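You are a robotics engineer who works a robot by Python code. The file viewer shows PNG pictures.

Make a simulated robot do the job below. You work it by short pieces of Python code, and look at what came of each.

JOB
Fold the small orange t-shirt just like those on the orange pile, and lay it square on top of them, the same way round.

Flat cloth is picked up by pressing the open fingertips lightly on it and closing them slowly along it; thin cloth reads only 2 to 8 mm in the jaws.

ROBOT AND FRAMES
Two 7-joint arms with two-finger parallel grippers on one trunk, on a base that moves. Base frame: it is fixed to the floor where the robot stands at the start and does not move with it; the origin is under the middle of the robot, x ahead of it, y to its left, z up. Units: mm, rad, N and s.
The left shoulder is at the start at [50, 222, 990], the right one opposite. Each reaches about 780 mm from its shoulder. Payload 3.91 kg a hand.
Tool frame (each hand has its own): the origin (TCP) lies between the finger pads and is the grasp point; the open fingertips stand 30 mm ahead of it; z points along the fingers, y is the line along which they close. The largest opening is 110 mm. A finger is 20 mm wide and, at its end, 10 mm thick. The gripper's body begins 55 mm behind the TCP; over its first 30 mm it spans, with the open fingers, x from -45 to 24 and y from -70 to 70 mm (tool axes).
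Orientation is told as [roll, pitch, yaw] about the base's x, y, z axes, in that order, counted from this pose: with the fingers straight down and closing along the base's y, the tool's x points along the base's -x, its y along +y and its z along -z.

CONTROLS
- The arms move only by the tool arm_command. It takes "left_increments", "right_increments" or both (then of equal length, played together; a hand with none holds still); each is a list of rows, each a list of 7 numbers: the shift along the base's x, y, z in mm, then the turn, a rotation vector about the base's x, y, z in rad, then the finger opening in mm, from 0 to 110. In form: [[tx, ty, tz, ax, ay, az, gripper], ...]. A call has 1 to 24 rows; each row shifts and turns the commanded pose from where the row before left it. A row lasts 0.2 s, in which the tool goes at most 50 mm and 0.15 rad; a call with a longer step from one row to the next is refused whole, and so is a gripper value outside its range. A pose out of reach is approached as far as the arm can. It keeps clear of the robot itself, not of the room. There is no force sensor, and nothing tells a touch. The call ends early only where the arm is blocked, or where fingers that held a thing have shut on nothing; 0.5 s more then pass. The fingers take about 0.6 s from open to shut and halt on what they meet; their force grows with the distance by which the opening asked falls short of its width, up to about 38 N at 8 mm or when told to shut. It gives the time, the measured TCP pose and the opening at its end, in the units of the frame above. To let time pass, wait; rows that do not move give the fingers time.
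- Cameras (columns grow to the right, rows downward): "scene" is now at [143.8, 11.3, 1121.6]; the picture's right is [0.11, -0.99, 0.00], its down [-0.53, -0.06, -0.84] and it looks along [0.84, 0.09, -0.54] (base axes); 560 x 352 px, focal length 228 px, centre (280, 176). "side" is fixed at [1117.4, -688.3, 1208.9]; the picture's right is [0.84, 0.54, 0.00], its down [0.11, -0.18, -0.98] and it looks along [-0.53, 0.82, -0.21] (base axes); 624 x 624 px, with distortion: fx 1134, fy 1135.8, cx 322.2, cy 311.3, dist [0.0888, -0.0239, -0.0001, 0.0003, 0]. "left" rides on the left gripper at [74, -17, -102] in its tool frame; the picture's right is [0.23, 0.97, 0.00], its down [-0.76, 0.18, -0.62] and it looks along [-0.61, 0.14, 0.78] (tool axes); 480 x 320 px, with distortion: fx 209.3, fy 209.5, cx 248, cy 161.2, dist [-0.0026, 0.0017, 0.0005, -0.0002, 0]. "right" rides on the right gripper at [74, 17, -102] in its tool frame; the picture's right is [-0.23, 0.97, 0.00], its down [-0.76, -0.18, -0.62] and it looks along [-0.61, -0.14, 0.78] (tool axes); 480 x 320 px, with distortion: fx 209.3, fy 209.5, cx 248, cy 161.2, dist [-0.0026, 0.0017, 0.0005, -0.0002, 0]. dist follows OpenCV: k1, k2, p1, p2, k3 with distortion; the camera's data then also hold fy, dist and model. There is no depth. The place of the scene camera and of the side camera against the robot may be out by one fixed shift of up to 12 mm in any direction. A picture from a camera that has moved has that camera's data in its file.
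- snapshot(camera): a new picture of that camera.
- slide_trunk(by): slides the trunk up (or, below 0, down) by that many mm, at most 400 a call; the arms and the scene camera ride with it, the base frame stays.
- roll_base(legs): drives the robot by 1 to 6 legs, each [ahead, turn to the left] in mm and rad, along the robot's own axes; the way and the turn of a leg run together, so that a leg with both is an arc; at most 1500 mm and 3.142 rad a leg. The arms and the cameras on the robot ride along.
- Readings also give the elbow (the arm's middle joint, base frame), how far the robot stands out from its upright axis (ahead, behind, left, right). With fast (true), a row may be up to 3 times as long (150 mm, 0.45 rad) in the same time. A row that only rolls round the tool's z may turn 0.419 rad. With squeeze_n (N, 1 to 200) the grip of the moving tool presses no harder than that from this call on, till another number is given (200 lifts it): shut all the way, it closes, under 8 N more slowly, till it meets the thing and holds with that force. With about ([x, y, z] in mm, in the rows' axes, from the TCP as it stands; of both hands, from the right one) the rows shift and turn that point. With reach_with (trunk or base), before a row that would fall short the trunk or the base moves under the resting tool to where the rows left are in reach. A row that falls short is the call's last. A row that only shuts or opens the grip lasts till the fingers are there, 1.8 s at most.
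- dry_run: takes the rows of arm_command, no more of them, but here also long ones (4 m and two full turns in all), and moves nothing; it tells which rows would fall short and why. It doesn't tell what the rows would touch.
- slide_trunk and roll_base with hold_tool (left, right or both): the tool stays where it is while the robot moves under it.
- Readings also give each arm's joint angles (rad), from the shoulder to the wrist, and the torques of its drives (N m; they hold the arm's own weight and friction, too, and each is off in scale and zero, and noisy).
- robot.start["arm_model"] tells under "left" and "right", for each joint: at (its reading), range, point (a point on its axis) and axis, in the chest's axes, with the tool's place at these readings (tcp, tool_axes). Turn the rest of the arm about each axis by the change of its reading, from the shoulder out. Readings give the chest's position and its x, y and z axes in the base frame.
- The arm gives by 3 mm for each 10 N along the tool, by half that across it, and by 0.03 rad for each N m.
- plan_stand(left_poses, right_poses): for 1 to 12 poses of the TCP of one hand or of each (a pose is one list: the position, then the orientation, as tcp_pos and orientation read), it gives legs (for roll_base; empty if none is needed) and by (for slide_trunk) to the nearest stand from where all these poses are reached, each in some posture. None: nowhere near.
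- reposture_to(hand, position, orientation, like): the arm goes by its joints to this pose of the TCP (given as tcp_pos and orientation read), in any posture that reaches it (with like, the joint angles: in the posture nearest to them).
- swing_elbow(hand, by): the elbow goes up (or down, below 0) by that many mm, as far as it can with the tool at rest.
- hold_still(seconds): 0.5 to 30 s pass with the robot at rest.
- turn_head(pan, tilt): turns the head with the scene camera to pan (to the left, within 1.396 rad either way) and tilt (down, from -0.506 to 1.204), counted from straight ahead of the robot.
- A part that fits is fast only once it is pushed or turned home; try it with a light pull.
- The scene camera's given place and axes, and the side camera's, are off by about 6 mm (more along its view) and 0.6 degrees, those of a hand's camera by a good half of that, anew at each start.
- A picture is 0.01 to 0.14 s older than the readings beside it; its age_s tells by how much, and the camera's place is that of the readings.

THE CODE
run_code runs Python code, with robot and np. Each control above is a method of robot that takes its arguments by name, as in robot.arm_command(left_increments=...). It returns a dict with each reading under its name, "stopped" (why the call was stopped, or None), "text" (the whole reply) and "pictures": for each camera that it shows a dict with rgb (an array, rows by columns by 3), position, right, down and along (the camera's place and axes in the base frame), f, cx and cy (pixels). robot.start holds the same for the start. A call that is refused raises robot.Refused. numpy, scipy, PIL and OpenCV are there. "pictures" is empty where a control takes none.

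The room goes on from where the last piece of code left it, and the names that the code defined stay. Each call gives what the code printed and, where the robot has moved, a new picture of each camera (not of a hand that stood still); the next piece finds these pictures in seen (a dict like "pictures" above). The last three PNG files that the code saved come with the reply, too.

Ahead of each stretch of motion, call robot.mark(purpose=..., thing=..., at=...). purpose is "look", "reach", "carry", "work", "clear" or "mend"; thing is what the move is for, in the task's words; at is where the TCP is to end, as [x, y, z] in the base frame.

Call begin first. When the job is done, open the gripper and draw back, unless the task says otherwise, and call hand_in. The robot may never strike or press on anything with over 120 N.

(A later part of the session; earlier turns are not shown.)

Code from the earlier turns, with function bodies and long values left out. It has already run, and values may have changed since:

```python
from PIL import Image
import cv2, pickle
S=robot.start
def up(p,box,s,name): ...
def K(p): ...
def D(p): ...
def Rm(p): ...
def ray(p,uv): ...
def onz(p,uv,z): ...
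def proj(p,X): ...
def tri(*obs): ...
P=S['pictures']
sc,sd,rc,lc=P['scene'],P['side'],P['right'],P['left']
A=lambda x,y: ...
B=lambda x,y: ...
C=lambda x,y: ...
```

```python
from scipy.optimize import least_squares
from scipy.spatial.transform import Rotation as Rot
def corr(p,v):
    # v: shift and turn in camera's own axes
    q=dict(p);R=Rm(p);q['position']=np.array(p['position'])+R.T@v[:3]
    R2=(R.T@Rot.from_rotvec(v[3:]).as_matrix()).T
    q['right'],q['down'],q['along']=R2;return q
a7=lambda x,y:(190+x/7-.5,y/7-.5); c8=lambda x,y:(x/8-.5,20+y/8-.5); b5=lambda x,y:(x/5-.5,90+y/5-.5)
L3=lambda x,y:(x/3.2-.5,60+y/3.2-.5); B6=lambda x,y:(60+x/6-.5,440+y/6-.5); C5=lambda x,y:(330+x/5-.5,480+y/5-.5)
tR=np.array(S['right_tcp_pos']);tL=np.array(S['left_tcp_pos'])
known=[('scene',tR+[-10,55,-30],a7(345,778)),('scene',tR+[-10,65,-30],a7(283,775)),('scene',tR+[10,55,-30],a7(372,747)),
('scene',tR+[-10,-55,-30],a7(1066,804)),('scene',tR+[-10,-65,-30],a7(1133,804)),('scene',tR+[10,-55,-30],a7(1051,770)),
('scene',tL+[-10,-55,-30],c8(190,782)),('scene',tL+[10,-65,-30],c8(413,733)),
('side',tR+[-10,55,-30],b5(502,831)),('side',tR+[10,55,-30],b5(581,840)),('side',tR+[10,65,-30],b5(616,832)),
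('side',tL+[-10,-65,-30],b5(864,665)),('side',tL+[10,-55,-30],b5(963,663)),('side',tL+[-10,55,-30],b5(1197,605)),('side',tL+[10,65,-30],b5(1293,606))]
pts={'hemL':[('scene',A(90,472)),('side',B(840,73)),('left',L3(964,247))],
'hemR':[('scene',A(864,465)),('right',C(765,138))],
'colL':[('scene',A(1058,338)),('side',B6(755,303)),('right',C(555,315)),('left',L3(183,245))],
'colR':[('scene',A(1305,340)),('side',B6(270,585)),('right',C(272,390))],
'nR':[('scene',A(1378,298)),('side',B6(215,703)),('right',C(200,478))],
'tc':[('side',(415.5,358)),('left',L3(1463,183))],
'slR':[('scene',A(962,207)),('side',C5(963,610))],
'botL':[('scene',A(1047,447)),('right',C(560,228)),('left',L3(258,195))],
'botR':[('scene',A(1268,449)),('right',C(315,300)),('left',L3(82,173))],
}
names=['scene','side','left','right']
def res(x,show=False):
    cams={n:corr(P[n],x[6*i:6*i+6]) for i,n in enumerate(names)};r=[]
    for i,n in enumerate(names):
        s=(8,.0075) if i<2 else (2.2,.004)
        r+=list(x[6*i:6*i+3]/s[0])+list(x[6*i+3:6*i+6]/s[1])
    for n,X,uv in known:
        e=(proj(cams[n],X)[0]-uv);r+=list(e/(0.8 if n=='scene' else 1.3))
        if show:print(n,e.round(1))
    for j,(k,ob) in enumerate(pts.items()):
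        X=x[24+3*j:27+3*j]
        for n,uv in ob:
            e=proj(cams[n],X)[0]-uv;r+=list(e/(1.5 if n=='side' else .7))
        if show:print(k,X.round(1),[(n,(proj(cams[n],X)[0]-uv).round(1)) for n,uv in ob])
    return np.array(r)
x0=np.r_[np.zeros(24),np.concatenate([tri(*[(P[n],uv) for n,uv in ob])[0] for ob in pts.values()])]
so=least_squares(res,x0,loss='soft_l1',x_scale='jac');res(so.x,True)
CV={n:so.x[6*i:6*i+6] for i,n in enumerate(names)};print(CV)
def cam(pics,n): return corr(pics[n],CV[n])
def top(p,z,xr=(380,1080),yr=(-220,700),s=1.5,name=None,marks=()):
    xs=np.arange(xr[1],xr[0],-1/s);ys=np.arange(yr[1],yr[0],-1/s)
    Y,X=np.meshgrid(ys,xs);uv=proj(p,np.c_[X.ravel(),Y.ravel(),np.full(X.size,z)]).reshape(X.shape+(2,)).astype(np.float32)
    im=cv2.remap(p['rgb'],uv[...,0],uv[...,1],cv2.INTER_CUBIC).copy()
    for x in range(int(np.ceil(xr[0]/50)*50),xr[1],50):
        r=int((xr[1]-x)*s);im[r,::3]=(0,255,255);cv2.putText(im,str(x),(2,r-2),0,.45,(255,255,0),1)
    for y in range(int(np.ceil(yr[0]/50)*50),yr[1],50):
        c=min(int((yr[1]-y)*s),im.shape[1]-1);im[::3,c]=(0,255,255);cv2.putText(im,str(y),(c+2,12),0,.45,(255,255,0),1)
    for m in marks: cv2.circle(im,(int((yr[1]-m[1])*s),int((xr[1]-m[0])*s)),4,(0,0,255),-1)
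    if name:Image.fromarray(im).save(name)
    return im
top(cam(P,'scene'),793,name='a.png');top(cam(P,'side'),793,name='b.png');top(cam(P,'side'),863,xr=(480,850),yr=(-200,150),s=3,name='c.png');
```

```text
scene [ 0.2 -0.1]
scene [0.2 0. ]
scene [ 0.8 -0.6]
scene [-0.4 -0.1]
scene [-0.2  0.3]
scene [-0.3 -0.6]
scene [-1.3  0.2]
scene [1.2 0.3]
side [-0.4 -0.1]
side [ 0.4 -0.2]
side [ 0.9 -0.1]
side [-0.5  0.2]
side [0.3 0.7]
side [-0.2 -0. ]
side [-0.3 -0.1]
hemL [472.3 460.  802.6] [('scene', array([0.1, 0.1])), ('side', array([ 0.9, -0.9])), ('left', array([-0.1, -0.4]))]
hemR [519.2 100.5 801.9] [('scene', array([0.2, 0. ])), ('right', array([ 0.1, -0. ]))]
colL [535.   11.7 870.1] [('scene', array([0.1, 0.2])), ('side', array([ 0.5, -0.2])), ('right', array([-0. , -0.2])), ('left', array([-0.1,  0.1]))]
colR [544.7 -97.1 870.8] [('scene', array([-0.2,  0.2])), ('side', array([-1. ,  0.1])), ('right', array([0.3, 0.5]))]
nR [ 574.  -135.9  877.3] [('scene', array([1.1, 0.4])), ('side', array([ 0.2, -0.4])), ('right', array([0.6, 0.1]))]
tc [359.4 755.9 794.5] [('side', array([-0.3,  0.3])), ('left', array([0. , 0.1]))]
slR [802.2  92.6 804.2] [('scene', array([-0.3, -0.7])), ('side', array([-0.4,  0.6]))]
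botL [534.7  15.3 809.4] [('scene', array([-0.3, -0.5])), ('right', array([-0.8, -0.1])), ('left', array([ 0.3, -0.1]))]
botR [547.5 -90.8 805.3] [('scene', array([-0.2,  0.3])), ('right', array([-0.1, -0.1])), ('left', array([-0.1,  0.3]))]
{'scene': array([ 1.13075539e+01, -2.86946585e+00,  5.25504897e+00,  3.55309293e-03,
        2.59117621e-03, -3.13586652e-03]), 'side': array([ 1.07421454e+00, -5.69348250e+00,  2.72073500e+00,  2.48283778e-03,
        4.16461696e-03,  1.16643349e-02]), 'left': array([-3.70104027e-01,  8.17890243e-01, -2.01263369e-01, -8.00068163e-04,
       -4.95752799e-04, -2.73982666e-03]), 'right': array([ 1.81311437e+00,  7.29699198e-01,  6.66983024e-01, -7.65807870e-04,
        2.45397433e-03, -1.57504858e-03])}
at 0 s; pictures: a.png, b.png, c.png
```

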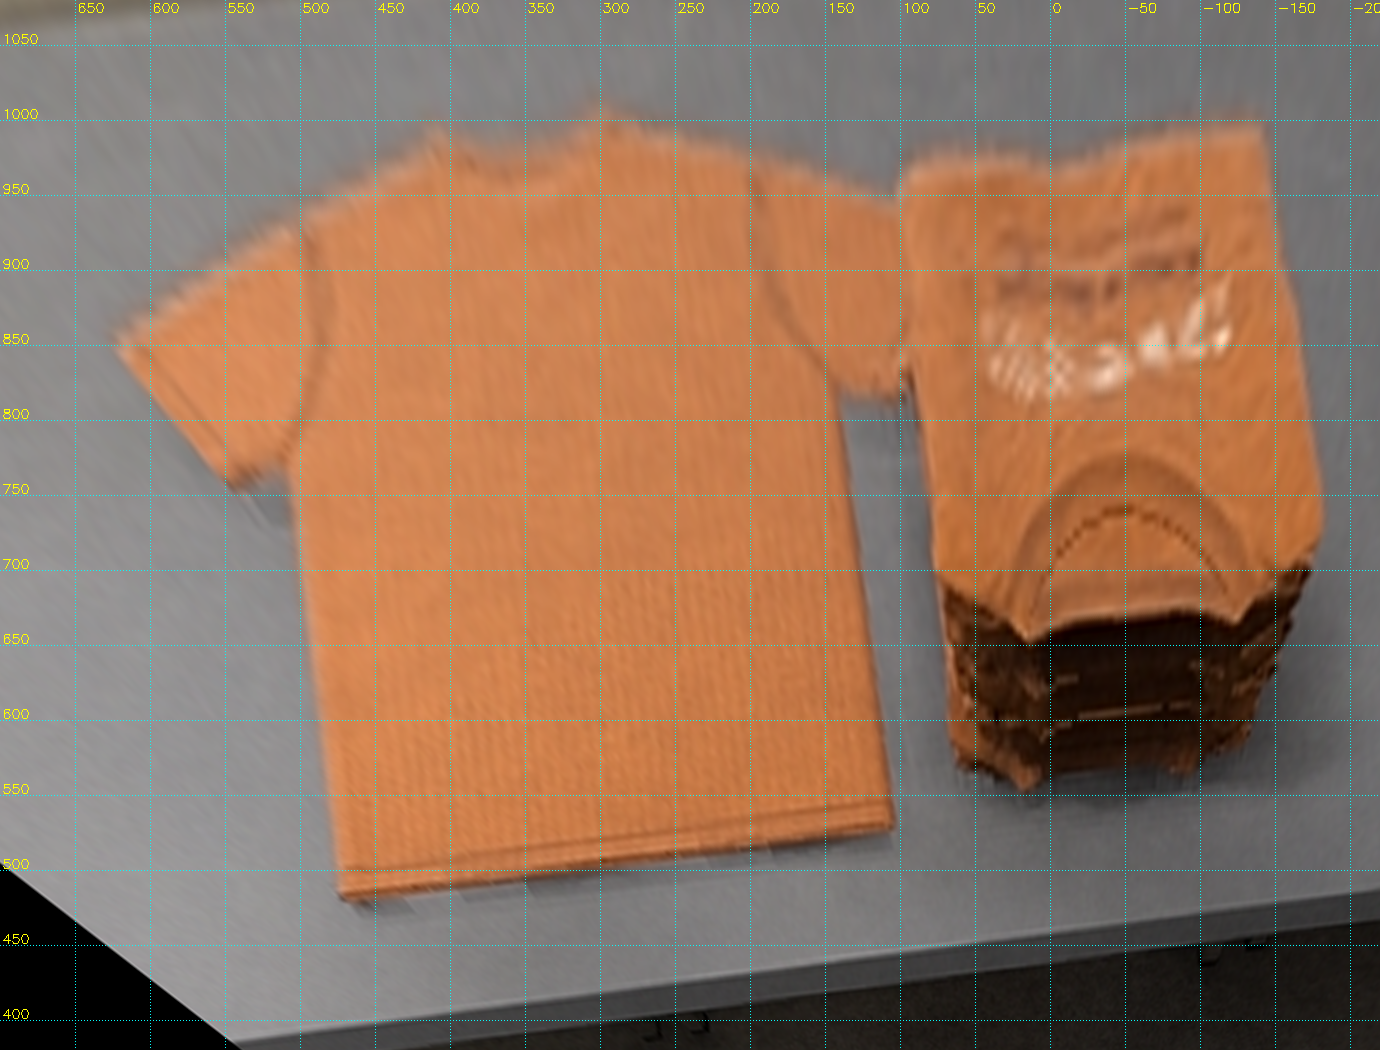

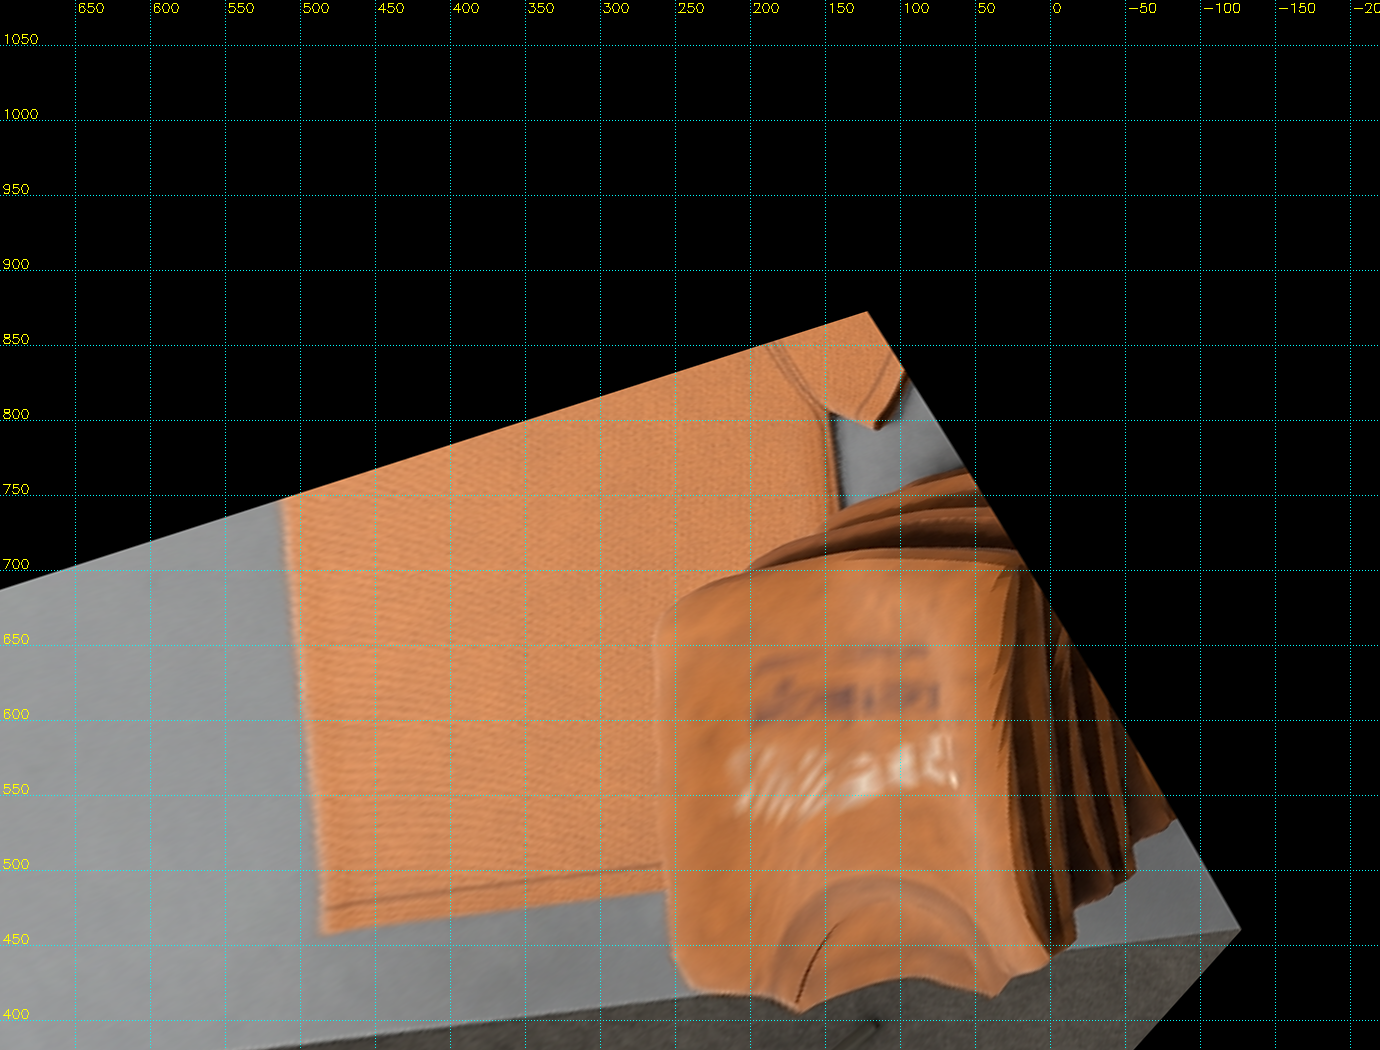

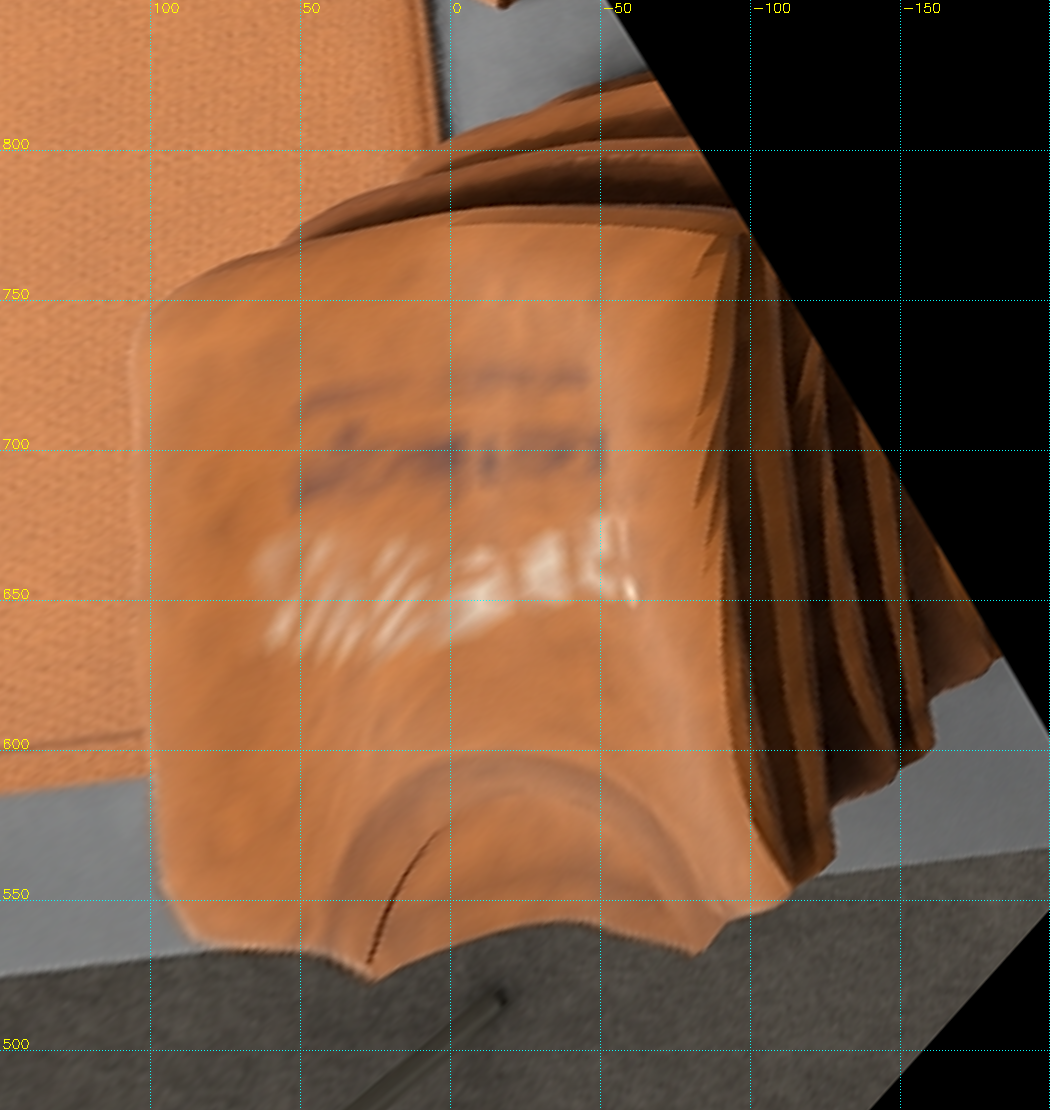

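```python
robot.mark(purpose="look",thing="the room between the base and the table",at=list(S['right_tcp_pos']))
r=robot.turn_head(pan=0.0,tilt=1.0)
print(r['text'])
```

```text
time_s: 1.3
left_tcp_pos: [340.8, 314.5, 1083.5]
left_orientation: [0.0, 0.0, 0.0]
left_width: 109.9
left_joint angles: [-0.119, 2.306, 0.593, 1.7, 2.374, -1.799, 0.501]
left_joint torques: [6.62, 5.96, 4.05, -3.74, 0.0, 0.0, 0.01]
left_elbow: [91.0, 436.0, 1194.0]
right_tcp_pos: [403.6, 16.7, 1078.4]
right_orientation: [0.002, -0.002, -0.002]
right_width: 109.9
right_joint angles: [2.424, 0.063, -1.876, 1.18, -0.705, 1.716, -2.094]
right_joint torques: [8.84, 4.71, 4.8, -2.91, -0.15, -0.09, -0.17]
right_elbow: [250.0, -222.0, 1211.0]
trunk travel left (down, up): [-232.0, 250.0]
robot x, y, heading: [-0.8, 0.8, 0.001]
stands out: [450.0, 290.0, 510.0, 290.0]
chest position: [-0.0, -0.0, 990.1]
chest axes: [[1.0, 0.0, 0.0], [0.0, 1.0, 0.0], [0.0, 0.0, 1.0]]
head pan, tilt: [0.0, 0.998]
at 1 s; pictures: scene, side
```

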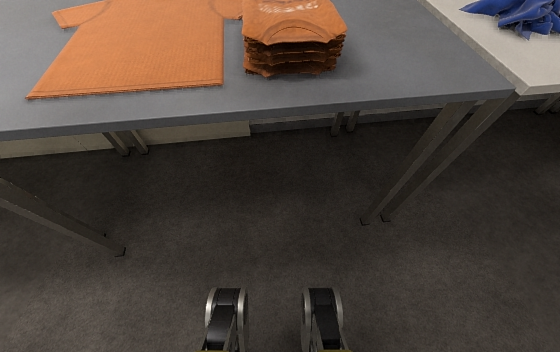

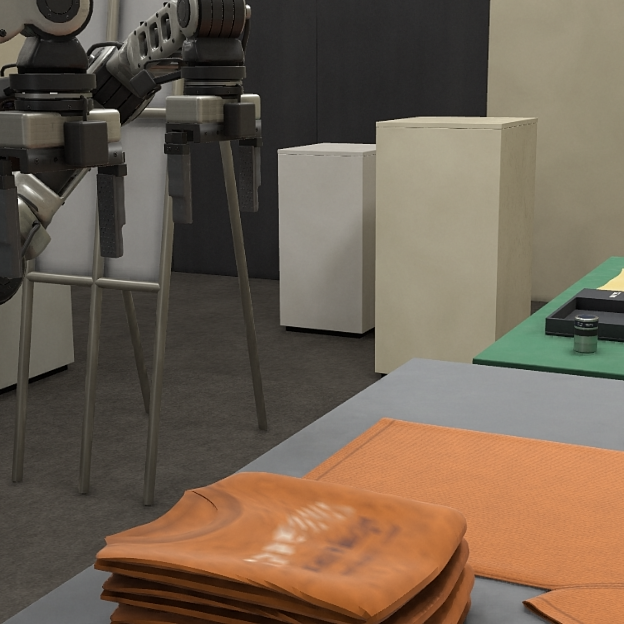

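```python
p=cam(seen,'scene');print('legs',onz(p,(120,253),0).round(),onz(p,(365,222),0).round(),'knee',[onz(p,(228,289),z).round() for z in (300,450,600)])
print('edge',[onz(p,uv,795).round() for uv in ((0,132),(280,106),(516,89))])
R0=np.diag([-1.,1,-1])
def Rrpy(o): return Rot.from_euler('xyz',o).as_matrix()@R0
def rpy(R): return Rot.from_matrix(R@R0.T).as_euler('xyz')
TH=0.127;O=np.array([495.7,280.3,0]);ZT=795.
Rz=lambda a:Rot.from_euler('z',a).as_matrix()
Rx=lambda a:Rot.from_euler('x',a).as_matrix()
Ry=lambda a:Rot.from_euler('y',a).as_matrix()
def W(u,v,h=0): return O+Rz(TH)@np.array([u,v,ZT+h])
def UV(X): return Rz(TH).T@(np.array(X)-O)-[0,0,ZT]
def ori(yaw=0,fwd=0,left=0):
    # degrees, in the shirt's frame: fwd = fingers point ahead (about closing axis), left = fingers point left
    y,f,l=np.radians([yaw,fwd,left]);return Rz(TH+y)@Rx(l)@Ry(-f)@R0
def pose(u,v,h,yaw=0,fwd=0,left=0):
    R=ori(yaw,fwd,left);return (W(u,v,h)-30*R[:,2],R)
p0=cam(P,'scene')
for n,uv in dict(hemL=(90,472),hemR=(862,465),pitL=(383,207),pitR=(895,207),slLlo=(320,212),slLhi=(307,160),slRlo=(966,205),shL=(513,127),shR=(866,124),nkL=(635,105),nkR=(768,104)).items():
    print(n,UV(onz(p0,A(*uv),802)).round())
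last=r
def cur(h): return np.array(last[h+'_tcp_pos'],float),Rrpy(last[h+'_orientation'])
def virt(Lp,Rp,ub,vb,hd=0,dz=0):
    b=W(ub,vb);b[2]=dz;Q=Rz(TH+hd).T;out={}
    for h,ps in (('left',Lp),('right',Rp)):
        x,R=cur(h);rows=[]
        for X,Rr in ps:
            X=Q@(X-b);Rr=Q@Rr
            rows.append(list(X-x)+list(Rot.from_matrix(Rr@R.T).as_rotvec())+[30]);x,R=X,Rr
        out[h+'_increments']=rows
    return robot.dry_run(**out)['text']
Ls=[pose(335,235,60,33),pose(335,235,3,33),pose(335,190,100,20,20),pose(335,96,140,0,25,10),pose(335,0,100,-20,25,25),pose(335,-40,15,-33,20,40)]
Rs=[pose(25,150,60),pose(25,150,3),pose(25,135,35),pose(25,96,50,0,0,10),pose(25,60,38,0,0,25),pose(25,45,15,0,0,40)]
for ub,vb in ((-250,0),(-280,0),(-250,-50)):
    print(ub,vb,virt(Ls,Rs,ub,vb))
```

```text
legs [398. 723.   0.] [ 552. -440.    0.] knee [array([214., 146., 300.]), array([197., 116., 450.]), array([180.,  85., 600.])]
edge [array([395., 459., 795.]), array([463., -12., 795.]), array([ 516., -480.,  795.])]
hemL [  0. 182.   7.]
hemR [   0. -180.    7.]
pitL [284. 181.   7.]
pitR [ 280. -179.    7.]
slLlo [276. 221.   7.]
slLhi [367. 279.   7.]
slRlo [ 283. -229.    7.]
shL [434. 147.   7.]
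shR [ 438. -145.    7.]
nkL [485.  60.   7.]
nkR [486. -55.   7.]
-250 0 left hand would fall short: row 1, 2, 3, 4, 5, 6 (row 1: joint 1, 2 at its end (1 is at the shoulder); short by 44.0 mm and 0.07 rad; another posture of the arm reaches the last pose; with reach_with the robot looks for a place from which the rows are in reach)
-280 0 left hand would fall short: row 1, 2, 3, 4, 5, 6 (row 1: joint 1, 2 at its end (1 is at the shoulder); short by 78.0 mm and 0.14 rad; another posture of the arm reaches the last pose; with reach_with the robot looks for a place from which the rows are in reach)
-250 -50 left hand would fall short: row 1, 2, 3, 4, 5, 6 (row 1: joint 1, 2 at its end (1 is at the shoulder); short by 22.0 mm and 0.035 rad; another posture of the arm reaches the last pose; with reach_with the robot looks for a place from which the rows are in reach)
at 1 s; pictures: scene, side
```

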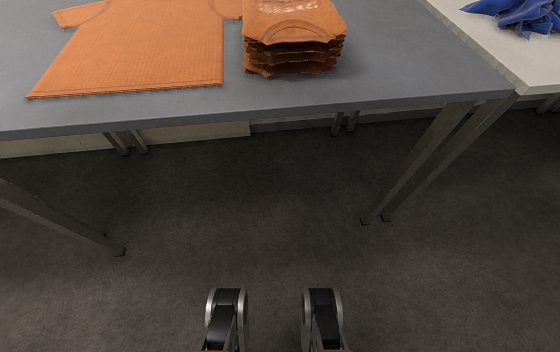

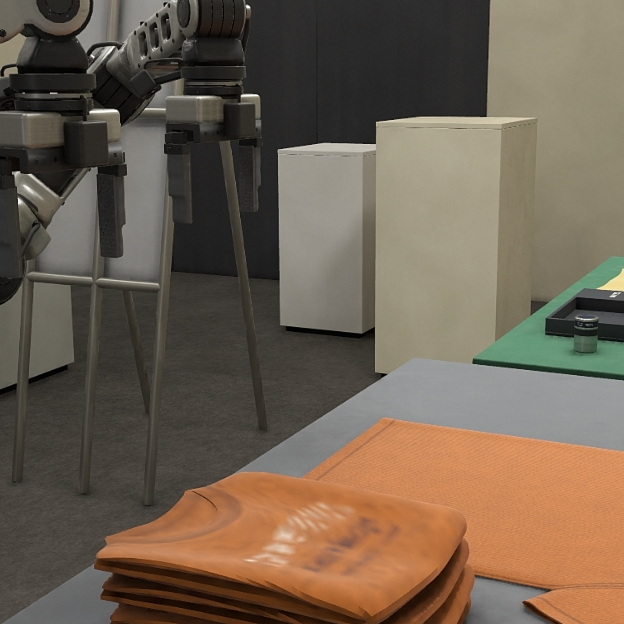

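```python
AM=S['arm_model']
def rotm(a,t):
    Kx=np.array([[0,-a[2],a[1]],[a[2],0,-a[0]],[-a[1],a[0],0]]);return np.eye(3)+np.sin(t)*Kx+(1-np.cos(t))*Kx@Kx
AMn={h:dict(at=np.array(m['at']),pt=np.array(m['point']),ax=np.array([np.array(a)/np.linalg.norm(a) for a in m['axis']]),tcp=np.array(m['tcp']),R=np.array(m['tool_axes']).T,rg=np.array(m['range'])) for h,m in AM.items()}
def fk(h,q):
    m=AMn[h];R=np.eye(3);t=np.zeros(3);ps=[];axs=[]
    for i in range(7):
        ps.append(R@m['pt'][i]+t);axs.append(R@m['ax'][i])
        Ri=rotm(m['ax'][i],q[i]-m['at'][i]);t=R@(m['pt'][i]-Ri@m['pt'][i])+t;R=R@Ri
    return R@m['tcp']+t,R@m['R'],np.array(ps),np.array(axs)
def ik(h,X,R,q0,wq=.5):
    m=AMn[h];q0=np.clip(q0,m['rg'][:,0]+.031,m['rg'][:,1]-.031)
    def f(q):
        x,Rr,_,_=fk(h,q);return np.r_[x-X,200*Rot.from_matrix(Rr@R.T).as_rotvec(),wq*(q-q0)]
    s=least_squares(f,q0,bounds=(m['rg'][:,0]+.03,m['rg'][:,1]-.03));return s.x,np.linalg.norm(s.fun[:6])
def tochest(ps,ub,vb,hd=0,zc=990.):
    b=W(ub,vb);b[2]=zc;Q=Rz(TH+hd).T;return [(Q@(X-b),Q@R) for X,R in ps]
def segd(a,b,c,d):
    s=np.linspace(0,1,15)[:,None];A_=a+(b-a)*s;B_=c+(d-c)*s;return np.linalg.norm(A_[:,None]-B_[None],axis=2).min()
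def chain(h,q):
    x,R,ps,_=fk(h,q);return [ps[1],ps[3],ps[5],x-60*R[:,2]]
def sim(Ls,Rs,ub,vb,hd=0,zc=990.,qL=None,qR=None):
    qL=np.array([1.8,.3,1.5,.8,0,-1.5,0]) if qL is None else qL;qR=np.array(S['right_joint angles']) if qR is None else qR
    for a,b in zip(tochest(Ls,ub,vb,hd,zc),tochest(Rs,ub,vb,hd,zc)):
        qL,eL=ik('left',*a,qL);qR,eR=ik('right',*b,qR);cl,cr=chain('left',qL),chain('right',qR)
        d=min(segd(cl[i],cl[i+1],cr[j],cr[j+1]) for i in range(3) for j in range(3))
        print(' L',qL.round(2),round(eL),cl[1].round(),'R',qR.round(2),round(eR),cr[1].round(),'d',round(d))
    return qL,qR
np.set_printoptions(suppress=True,linewidth=200)
rng=np.random.default_rng(0)
a=tochest(Ls,-250,0)[1]
for i in range(16):
    q,e=ik('left',*a,rng.uniform(AMn['left']['rg'][:,0],AMn['left']['rg'][:,1]),.01)
    if e<1:print(q.round(2),fk('left',q)[2][3].round())
print(robot.plan_stand(left_poses=[list(X)+list(rpy(R)) for X,R in Ls],right_poses=[list(X)+list(rpy(R)) for X,R in Rs]))
```

```text
[ 2.    0.33 -2.51  0.98  2.39 -1.25  0.88] [316. 306. 105.]
[ 2.01 -0.26  2.54  0.98 -2.44 -1.23  0.24] [320. 156. 109.]
[ 1.9  -0.37  2.21  0.98 -2.12 -1.35  0.13] [322. 129.  81.]
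[ 1.46  0.48 -1.21  0.98 -1.83  1.77 -2.11] [322. 343. -24.]
[ 1.67  0.5  -1.67  0.98 -1.47  1.57 -2.09] [319. 348.  25.]
[ 1.9  -0.37  2.21  0.98 -2.12 -1.35  0.13] [322. 129.  81.]
[ 1.27  0.36 -0.72  0.98  0.87 -1.96  0.93] [325. 314. -70.]
[ 1.31  0.39 -0.83  0.98  0.98 -1.92  0.96] [324. 322. -60.]
{'stopped': None, 'text': 'legs: [[0.0, 1.03], [437.3, 0.0], [0.0, -1.292]]\nby: 0.0', 'legs': [[0.0, 1.03], [437.3, 0.0], [0.0, -1.292]], 'by': 0.0, 'pictures': {}}
at 1 s; pictures: scene, side
```

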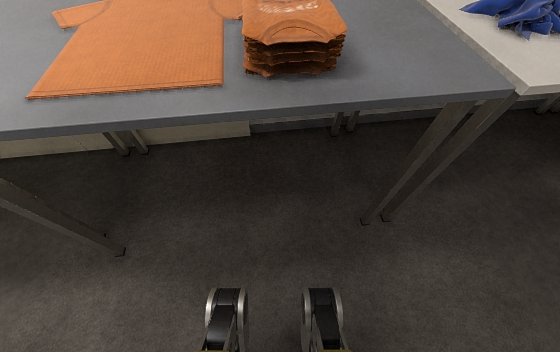

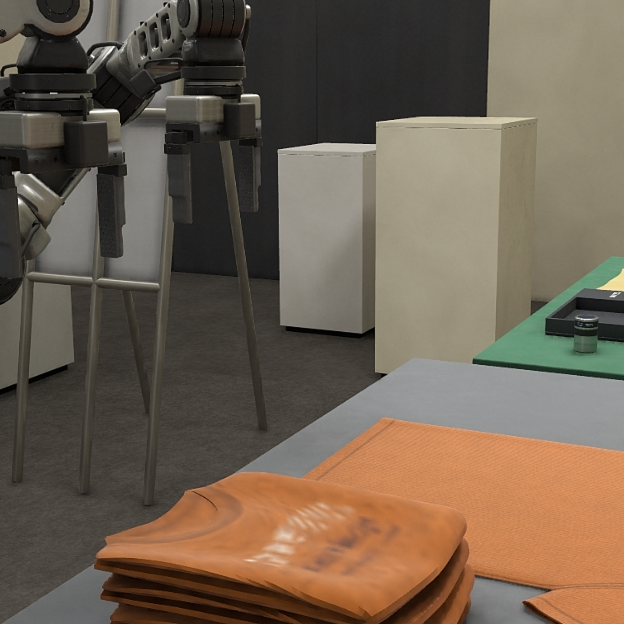

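```python
qL0=np.array([2.0,.4,-2.2,.98,2.1,-1.3,.88])
def mir(ps):
    M=Rz(TH)@np.diag([1,-1,1.])@Rz(-TH);out=[]
    for X,R in ps: out.append((O+M@(X-O),M@R@np.diag([1,-1,1.])))
    return out
for ub,vb,hd in ((-250,0,0),(-280,0,0),(-250,90,-.26)):
    print(ub,vb,hd);qL,qR=sim(Ls,Rs,ub,vb,hd,qL=qL0)
print('half')
H=[pose(435,75,3,0,30),pose(400,75,90,0,20),pose(240,75,200,0,0),pose(80,75,100,0,-20),pose(35,75,25,0,-40)]
for ub in (-250,-280): print(ub);sim(H,mir(H),ub,0,qL=qL0)
```

```text
-250 0 0
 L [ 2.    0.4  -2.22  0.93  2.17 -1.46  0.94] 0 [311. 323. 105.] R [ 2.35 -0.3  -1.89  1.57 -0.73  1.14 -1.6 ] 0 [ 253. -117.  192.] d 148
 L [ 1.91  0.41 -2.24  0.98  2.14 -1.34  0.97] 0 [317. 327.  82.] R [ 2.28 -0.36 -1.99  1.6  -0.79  1.   -1.57] 0 [ 262. -101.  171.] d 152
 L [ 2.2   0.42 -2.24  1.36  1.9  -1.21  1.11] 0 [282. 330. 154.] R [ 2.33 -0.28 -1.94  1.65 -0.77  1.06 -1.58] 0 [ 258. -123.  189.] d 177
 L [ 2.24  0.2  -2.16  1.3   1.87 -1.26  0.9 ] 0 [289. 264. 174.] R [ 2.37 -0.03 -1.96  1.93 -0.84  0.86 -1.56] 0 [ 262. -196.  208.] d 178
 L [ 2.15 -0.09 -2.17  1.2   1.75 -1.22  0.74] 0 [302. 178. 153.] R [ 2.37  0.23 -2.1   2.22 -1.02  0.5  -1.54] 0 [ 262. -272.  204.] d 164
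 L [ 1.99 -0.34 -2.32  1.1   1.59 -1.2   0.71] 0 [308. 110.  99.] R [ 2.19  0.44 -2.21  2.37 -1.63  0.28 -1.24] 0 [ 281. -336.  150.] d 143
-280 0 0
 L [ 1.89  0.27 -2.18  0.6   2.17 -1.55  0.8 ] 0 [331. 284.  80.] R [ 2.3  -0.29 -1.92  1.48 -0.76  1.18 -1.67] 0 [ 264. -119.  181.] d 126
 L [ 1.81  0.29 -2.2   0.67  2.15 -1.43  0.84] 0 [334. 293.  58.] R [ 2.22 -0.34 -2.01  1.52 -0.82  1.05 -1.64] 0 [ 274. -106.  159.] d 133
 L [ 2.13  0.36 -2.22  1.17  1.92 -1.23  1.01] 0 [298. 311. 140.] R [ 2.28 -0.27 -1.97  1.57 -0.79  1.1  -1.65] 0 [ 270. -127.  177.] d 164
 L [ 2.17  0.14 -2.16  1.11  1.88 -1.27  0.8 ] 0 [302. 247. 158.] R [ 2.31 -0.01 -1.98  1.85 -0.85  0.91 -1.64] 0 [ 274. -201.  195.] d 163
 L [ 2.09 -0.14 -2.18  1.02  1.76 -1.23  0.63] 0 [310. 166. 134.] R [ 2.29  0.26 -2.09  2.12 -1.02  0.58 -1.64] 0 [ 276. -283.  185.] d 151
 L [ 1.91 -0.36 -2.34  0.91  1.6  -1.19  0.58] 0 [312. 103.  77.] R [ 2.22  0.42 -2.27  2.27 -1.21  0.22 -1.67] 0 [ 279. -328.  159.] d 130
-250 90 -0.26
 L [ 2.17  0.65 -2.33  1.3   2.13 -1.38  1.25] 0 [261. 390. 128.] R [ 2.34 -0.22 -1.83  1.72 -0.81  1.13 -1.75] 0 [ 259. -138.  196.] d 198
 L [ 2.08  0.66 -2.36  1.34  2.09 -1.26  1.28] 0 [270. 393. 107.] R [ 2.28 -0.29 -1.93  1.76 -0.88  0.99 -1.7 ] 0 [ 268. -119.  176.] d 197
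 L [ 2.34  0.56 -2.35  1.57  1.87 -1.24  1.38] 0 [247. 368. 170.] R [ 2.32 -0.21 -1.89  1.79 -0.85  1.05 -1.73] 0 [ 265. -143.  191.] d 208
 L [ 2.31  0.29 -2.24  1.41  1.87 -1.32  1.12] 0 [273. 292. 186.] R [ 2.3   0.06 -1.91  1.99 -0.9   0.92 -1.78] 0 [ 277. -222.  194.] d 204
 L [ 2.17 -0.03 -2.24  1.21  1.78 -1.31  0.89] 0 [303. 198. 156.] R [ 2.19  0.37 -1.99  2.18 -1.01  0.71 -1.9 ] 0 [ 286. -313.  158.] d 180
 L [ 1.95 -0.28 -2.36  1.03  1.65 -1.31  0.78] 0 [317. 127.  92.] R [ 1.98  0.6  -2.04  2.26 -1.08  0.54 -2.11] 0 [ 287. -377.   94.] d 154
half
-250
 L [ 1.85  0.07 -2.25  0.9   1.83 -0.88  0.82] 0 [340. 227.  70.] R [ 1.86  0.06 -2.27  0.9  -1.28  0.87 -2.33] 0 [ 339. -225.   72.] d 150
 L [ 1.97  0.07 -2.12  0.81  2.01 -1.23  0.65] 0 [328. 225. 107.] R [ 1.98  0.06 -2.15  0.81 -1.11  1.22 -2.5 ] 0 [ 328. -224.  109.] d 150
 L [ 2.28  0.22 -2.    1.13  2.29 -1.67  0.8 ] 0 [280. 268. 185.] R [ 2.29  0.21 -2.03  1.13 -0.83  1.65 -2.36] 0 [ 278. -267.  188.] d 150
 L [ 2.26  0.41 -2.05  1.78  2.49 -1.48  1.08] 0 [272. 324. 171.] R [ 2.28  0.4  -2.07  1.78 -0.64  1.47 -2.07] 0 [ 269. -322.  176.] d 150
 L [ 2.    0.38 -2.12  1.76  2.57 -1.47  1.02] 0 [311. 315. 109.] R [ 2.02  0.37 -2.14  1.76 -0.55  1.46 -2.14] 0 [ 310. -313.  114.] d 150
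-280
 L [ 1.74 -0.04 -2.22  0.55  1.94 -0.94  0.6 ] 0 [345. 193.  38.] R [ 1.74 -0.05 -2.25  0.55 -1.18  0.93 -2.55] 0 [ 344. -192.   39.] d 150
 L [ 1.85 -0.1  -2.12  0.37  2.06 -1.32  0.43] 0 [336. 176.  71.] R [ 1.85 -0.1  -2.15  0.37 -1.06  1.31 -2.72] 0 [ 336. -175.   72.] d 150
 L [ 2.22  0.13 -2.03  0.93  2.29 -1.7   0.69] 0 [292. 244. 174.] R [ 2.23  0.13 -2.06  0.93 -0.83  1.7  -2.46] 0 [ 290. -243.  176.] d 150
 L [ 2.23  0.36 -2.07  1.65  2.48 -1.52  1.01] 0 [280. 312. 167.] R [ 2.25  0.36 -2.1   1.65 -0.64  1.51 -2.15] 0 [ 278. -310.  171.] d 150
 L [ 1.99  0.33 -2.13  1.62  2.58 -1.54  0.95] 0 [317. 304. 106.] R [ 2.    0.32 -2.16  1.62 -0.54  1.53 -2.2 ] 0 [ 316. -302.  109.] d 150
at 1 s; pictures: none, as the robot has not moved
```

```python
b=W(-285,0);x0,y0,h0=last['robot x, y, heading']
a=np.arctan2(b[1]-y0,b[0]-x0);d=np.hypot(b[1]-y0,b[0]-x0)
robot.mark(purpose="reach",thing="the small orange t-shirt",at=list(W(56,314,288)))
last=robot.roll_base(legs=[[0,a-h0],[d,0],[0,TH-a]])
print(last['text']);print(b)
```

```text
time_s: 7.8
left_tcp_pos: [505.0, 604.0, 1083.6]
left_orientation: [0.0, 0.0, 0.141]
left_width: 109.9
left_joint angles: [-0.119, 2.306, 0.593, 1.7, 2.374, -1.799, 0.501]
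left_joint torques: [6.82, 5.44, 4.03, -3.75, 0.0, 0.01, 0.0]
left_elbow: [241.0, 689.0, 1194.0]
right_tcp_pos: [609.1, 317.5, 1078.1]
right_orientation: [0.002, -0.002, 0.14]
right_width: 109.9
right_joint angles: [2.424, 0.065, -1.874, 1.18, -0.707, 1.716, -2.094]
right_joint torques: [8.78, 4.28, 4.94, -3.15, -0.13, 0.0, -0.15]
right_elbow: [491.0, 60.0, 1211.1]
trunk travel left (down, up): [-232.0, 250.0]
robot x, y, heading: [209.2, 243.5, 0.141]
stands out: [450.0, 290.0, 510.0, 290.0]
chest position: [211.5, 244.8, 990.1]
chest axes: [[0.9902, 0.1399, 0.0], [-0.1399, 0.9902, 0.0], [0.0001, 0.0, 1.0]]
head pan, tilt: [0.0, 0.998]
[212.99529494 244.20221976 795.        ]
at 8 s; pictures: scene, right, left, side
```

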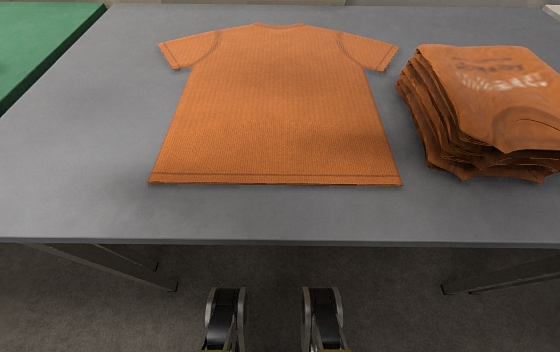

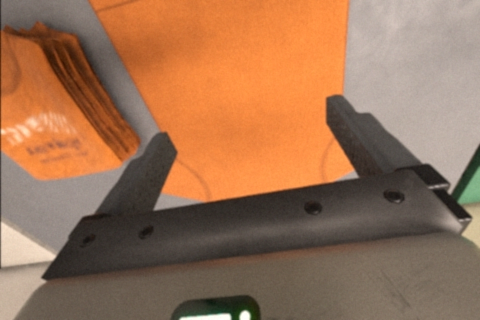

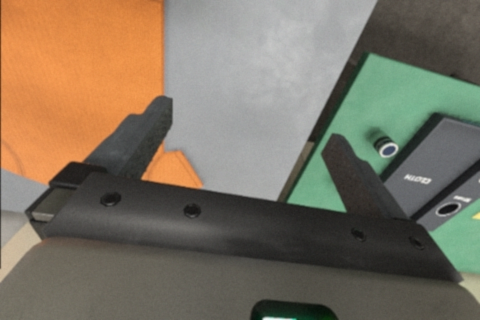

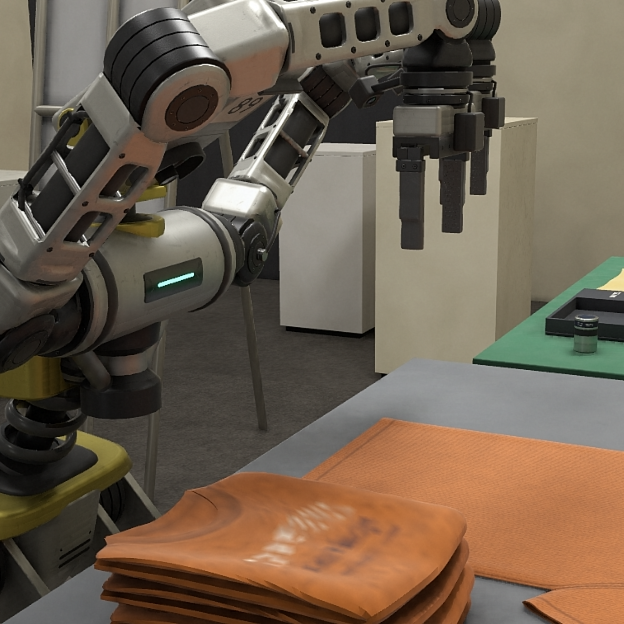

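```python
P2=dict(seen)
def topuv(p,h,ur=(-100,520),vr=(-460,320),s=1.8,name=None,marks=(),lines=(),g=50):
    us=np.arange(ur[1],ur[0],-1/s);vs=np.arange(vr[1],vr[0],-1/s)
    V,U=np.meshgrid(vs,us);X=np.c_[U.ravel(),V.ravel(),np.full(U.size,ZT+h)]@Rz(TH).T+O
    uv=proj(p,X).reshape(U.shape+(2,)).astype(np.float32)
    uv[((X-p['position'])@p['along']).reshape(U.shape)<1]=-9
    im=cv2.remap(p['rgb'],uv[...,0],uv[...,1],cv2.INTER_CUBIC).copy()
    for x in range(int(np.ceil(ur[0]/g)*g),ur[1],g):
        r=min(int((ur[1]-x)*s),im.shape[0]-1);im[r,::4]=(0,255,255);cv2.putText(im,str(x),(2,r-2),0,.45,(255,255,0),1)
    for y in range(int(np.ceil(vr[0]/g)*g),vr[1],g):
        c=min(int((vr[1]-y)*s),im.shape[1]-1);im[::4,c]=(0,255,255);cv2.putText(im,str(y),(c+2,12),0,.45,(255,255,0),1)
    px=lambda m:(int((vr[1]-m[1])*s),int((ur[1]-m[0])*s))
    for m in marks: cv2.circle(im,px(m),4,(0,0,255),-1)
    for a,b in lines: cv2.line(im,px(a),px(b),(0,0,255),1)
    if name:Image.fromarray(im).save(name)
    return im
topuv(cam(P2,'scene'),7,name='a.png')
up(P2['scene'],(130,10,560,200),3.6,'b.png')
up(P2['scene'],(380,30,560,195),7,'c.png')
sdp=cam(P2,'side')
for uv in ((130,465),(160,400),(100,492),(155,515)):
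    o,d=ray(sdp,uv);print(uv,[UV(o+d*t).round() for t in (1100,1200,1300,1400)])
```

```text
(130, 465) [array([-108., -190.,   54.]), array([-163., -113.,   21.]), array([-217.,  -36.,  -12.]), array([-272.,   41.,  -46.])]
(160, 400) [array([ -93., -158.,  110.]), array([-146.,  -78.,   82.]), array([-200.,    2.,   54.]), array([-253.,   82.,   26.])]
(100, 492) [array([-127., -213.,   33.]), array([-183., -138.,   -3.]), array([-239.,  -63.,  -38.]), array([-296.,   11.,  -73.])]
(155, 515) [array([ -81., -192.,    9.]), array([-133., -115.,  -28.]), array([-185.,  -38.,  -65.]), array([-238.,   39., -103.])]
at 8 s; pictures: a.png, b.png, c.png
```

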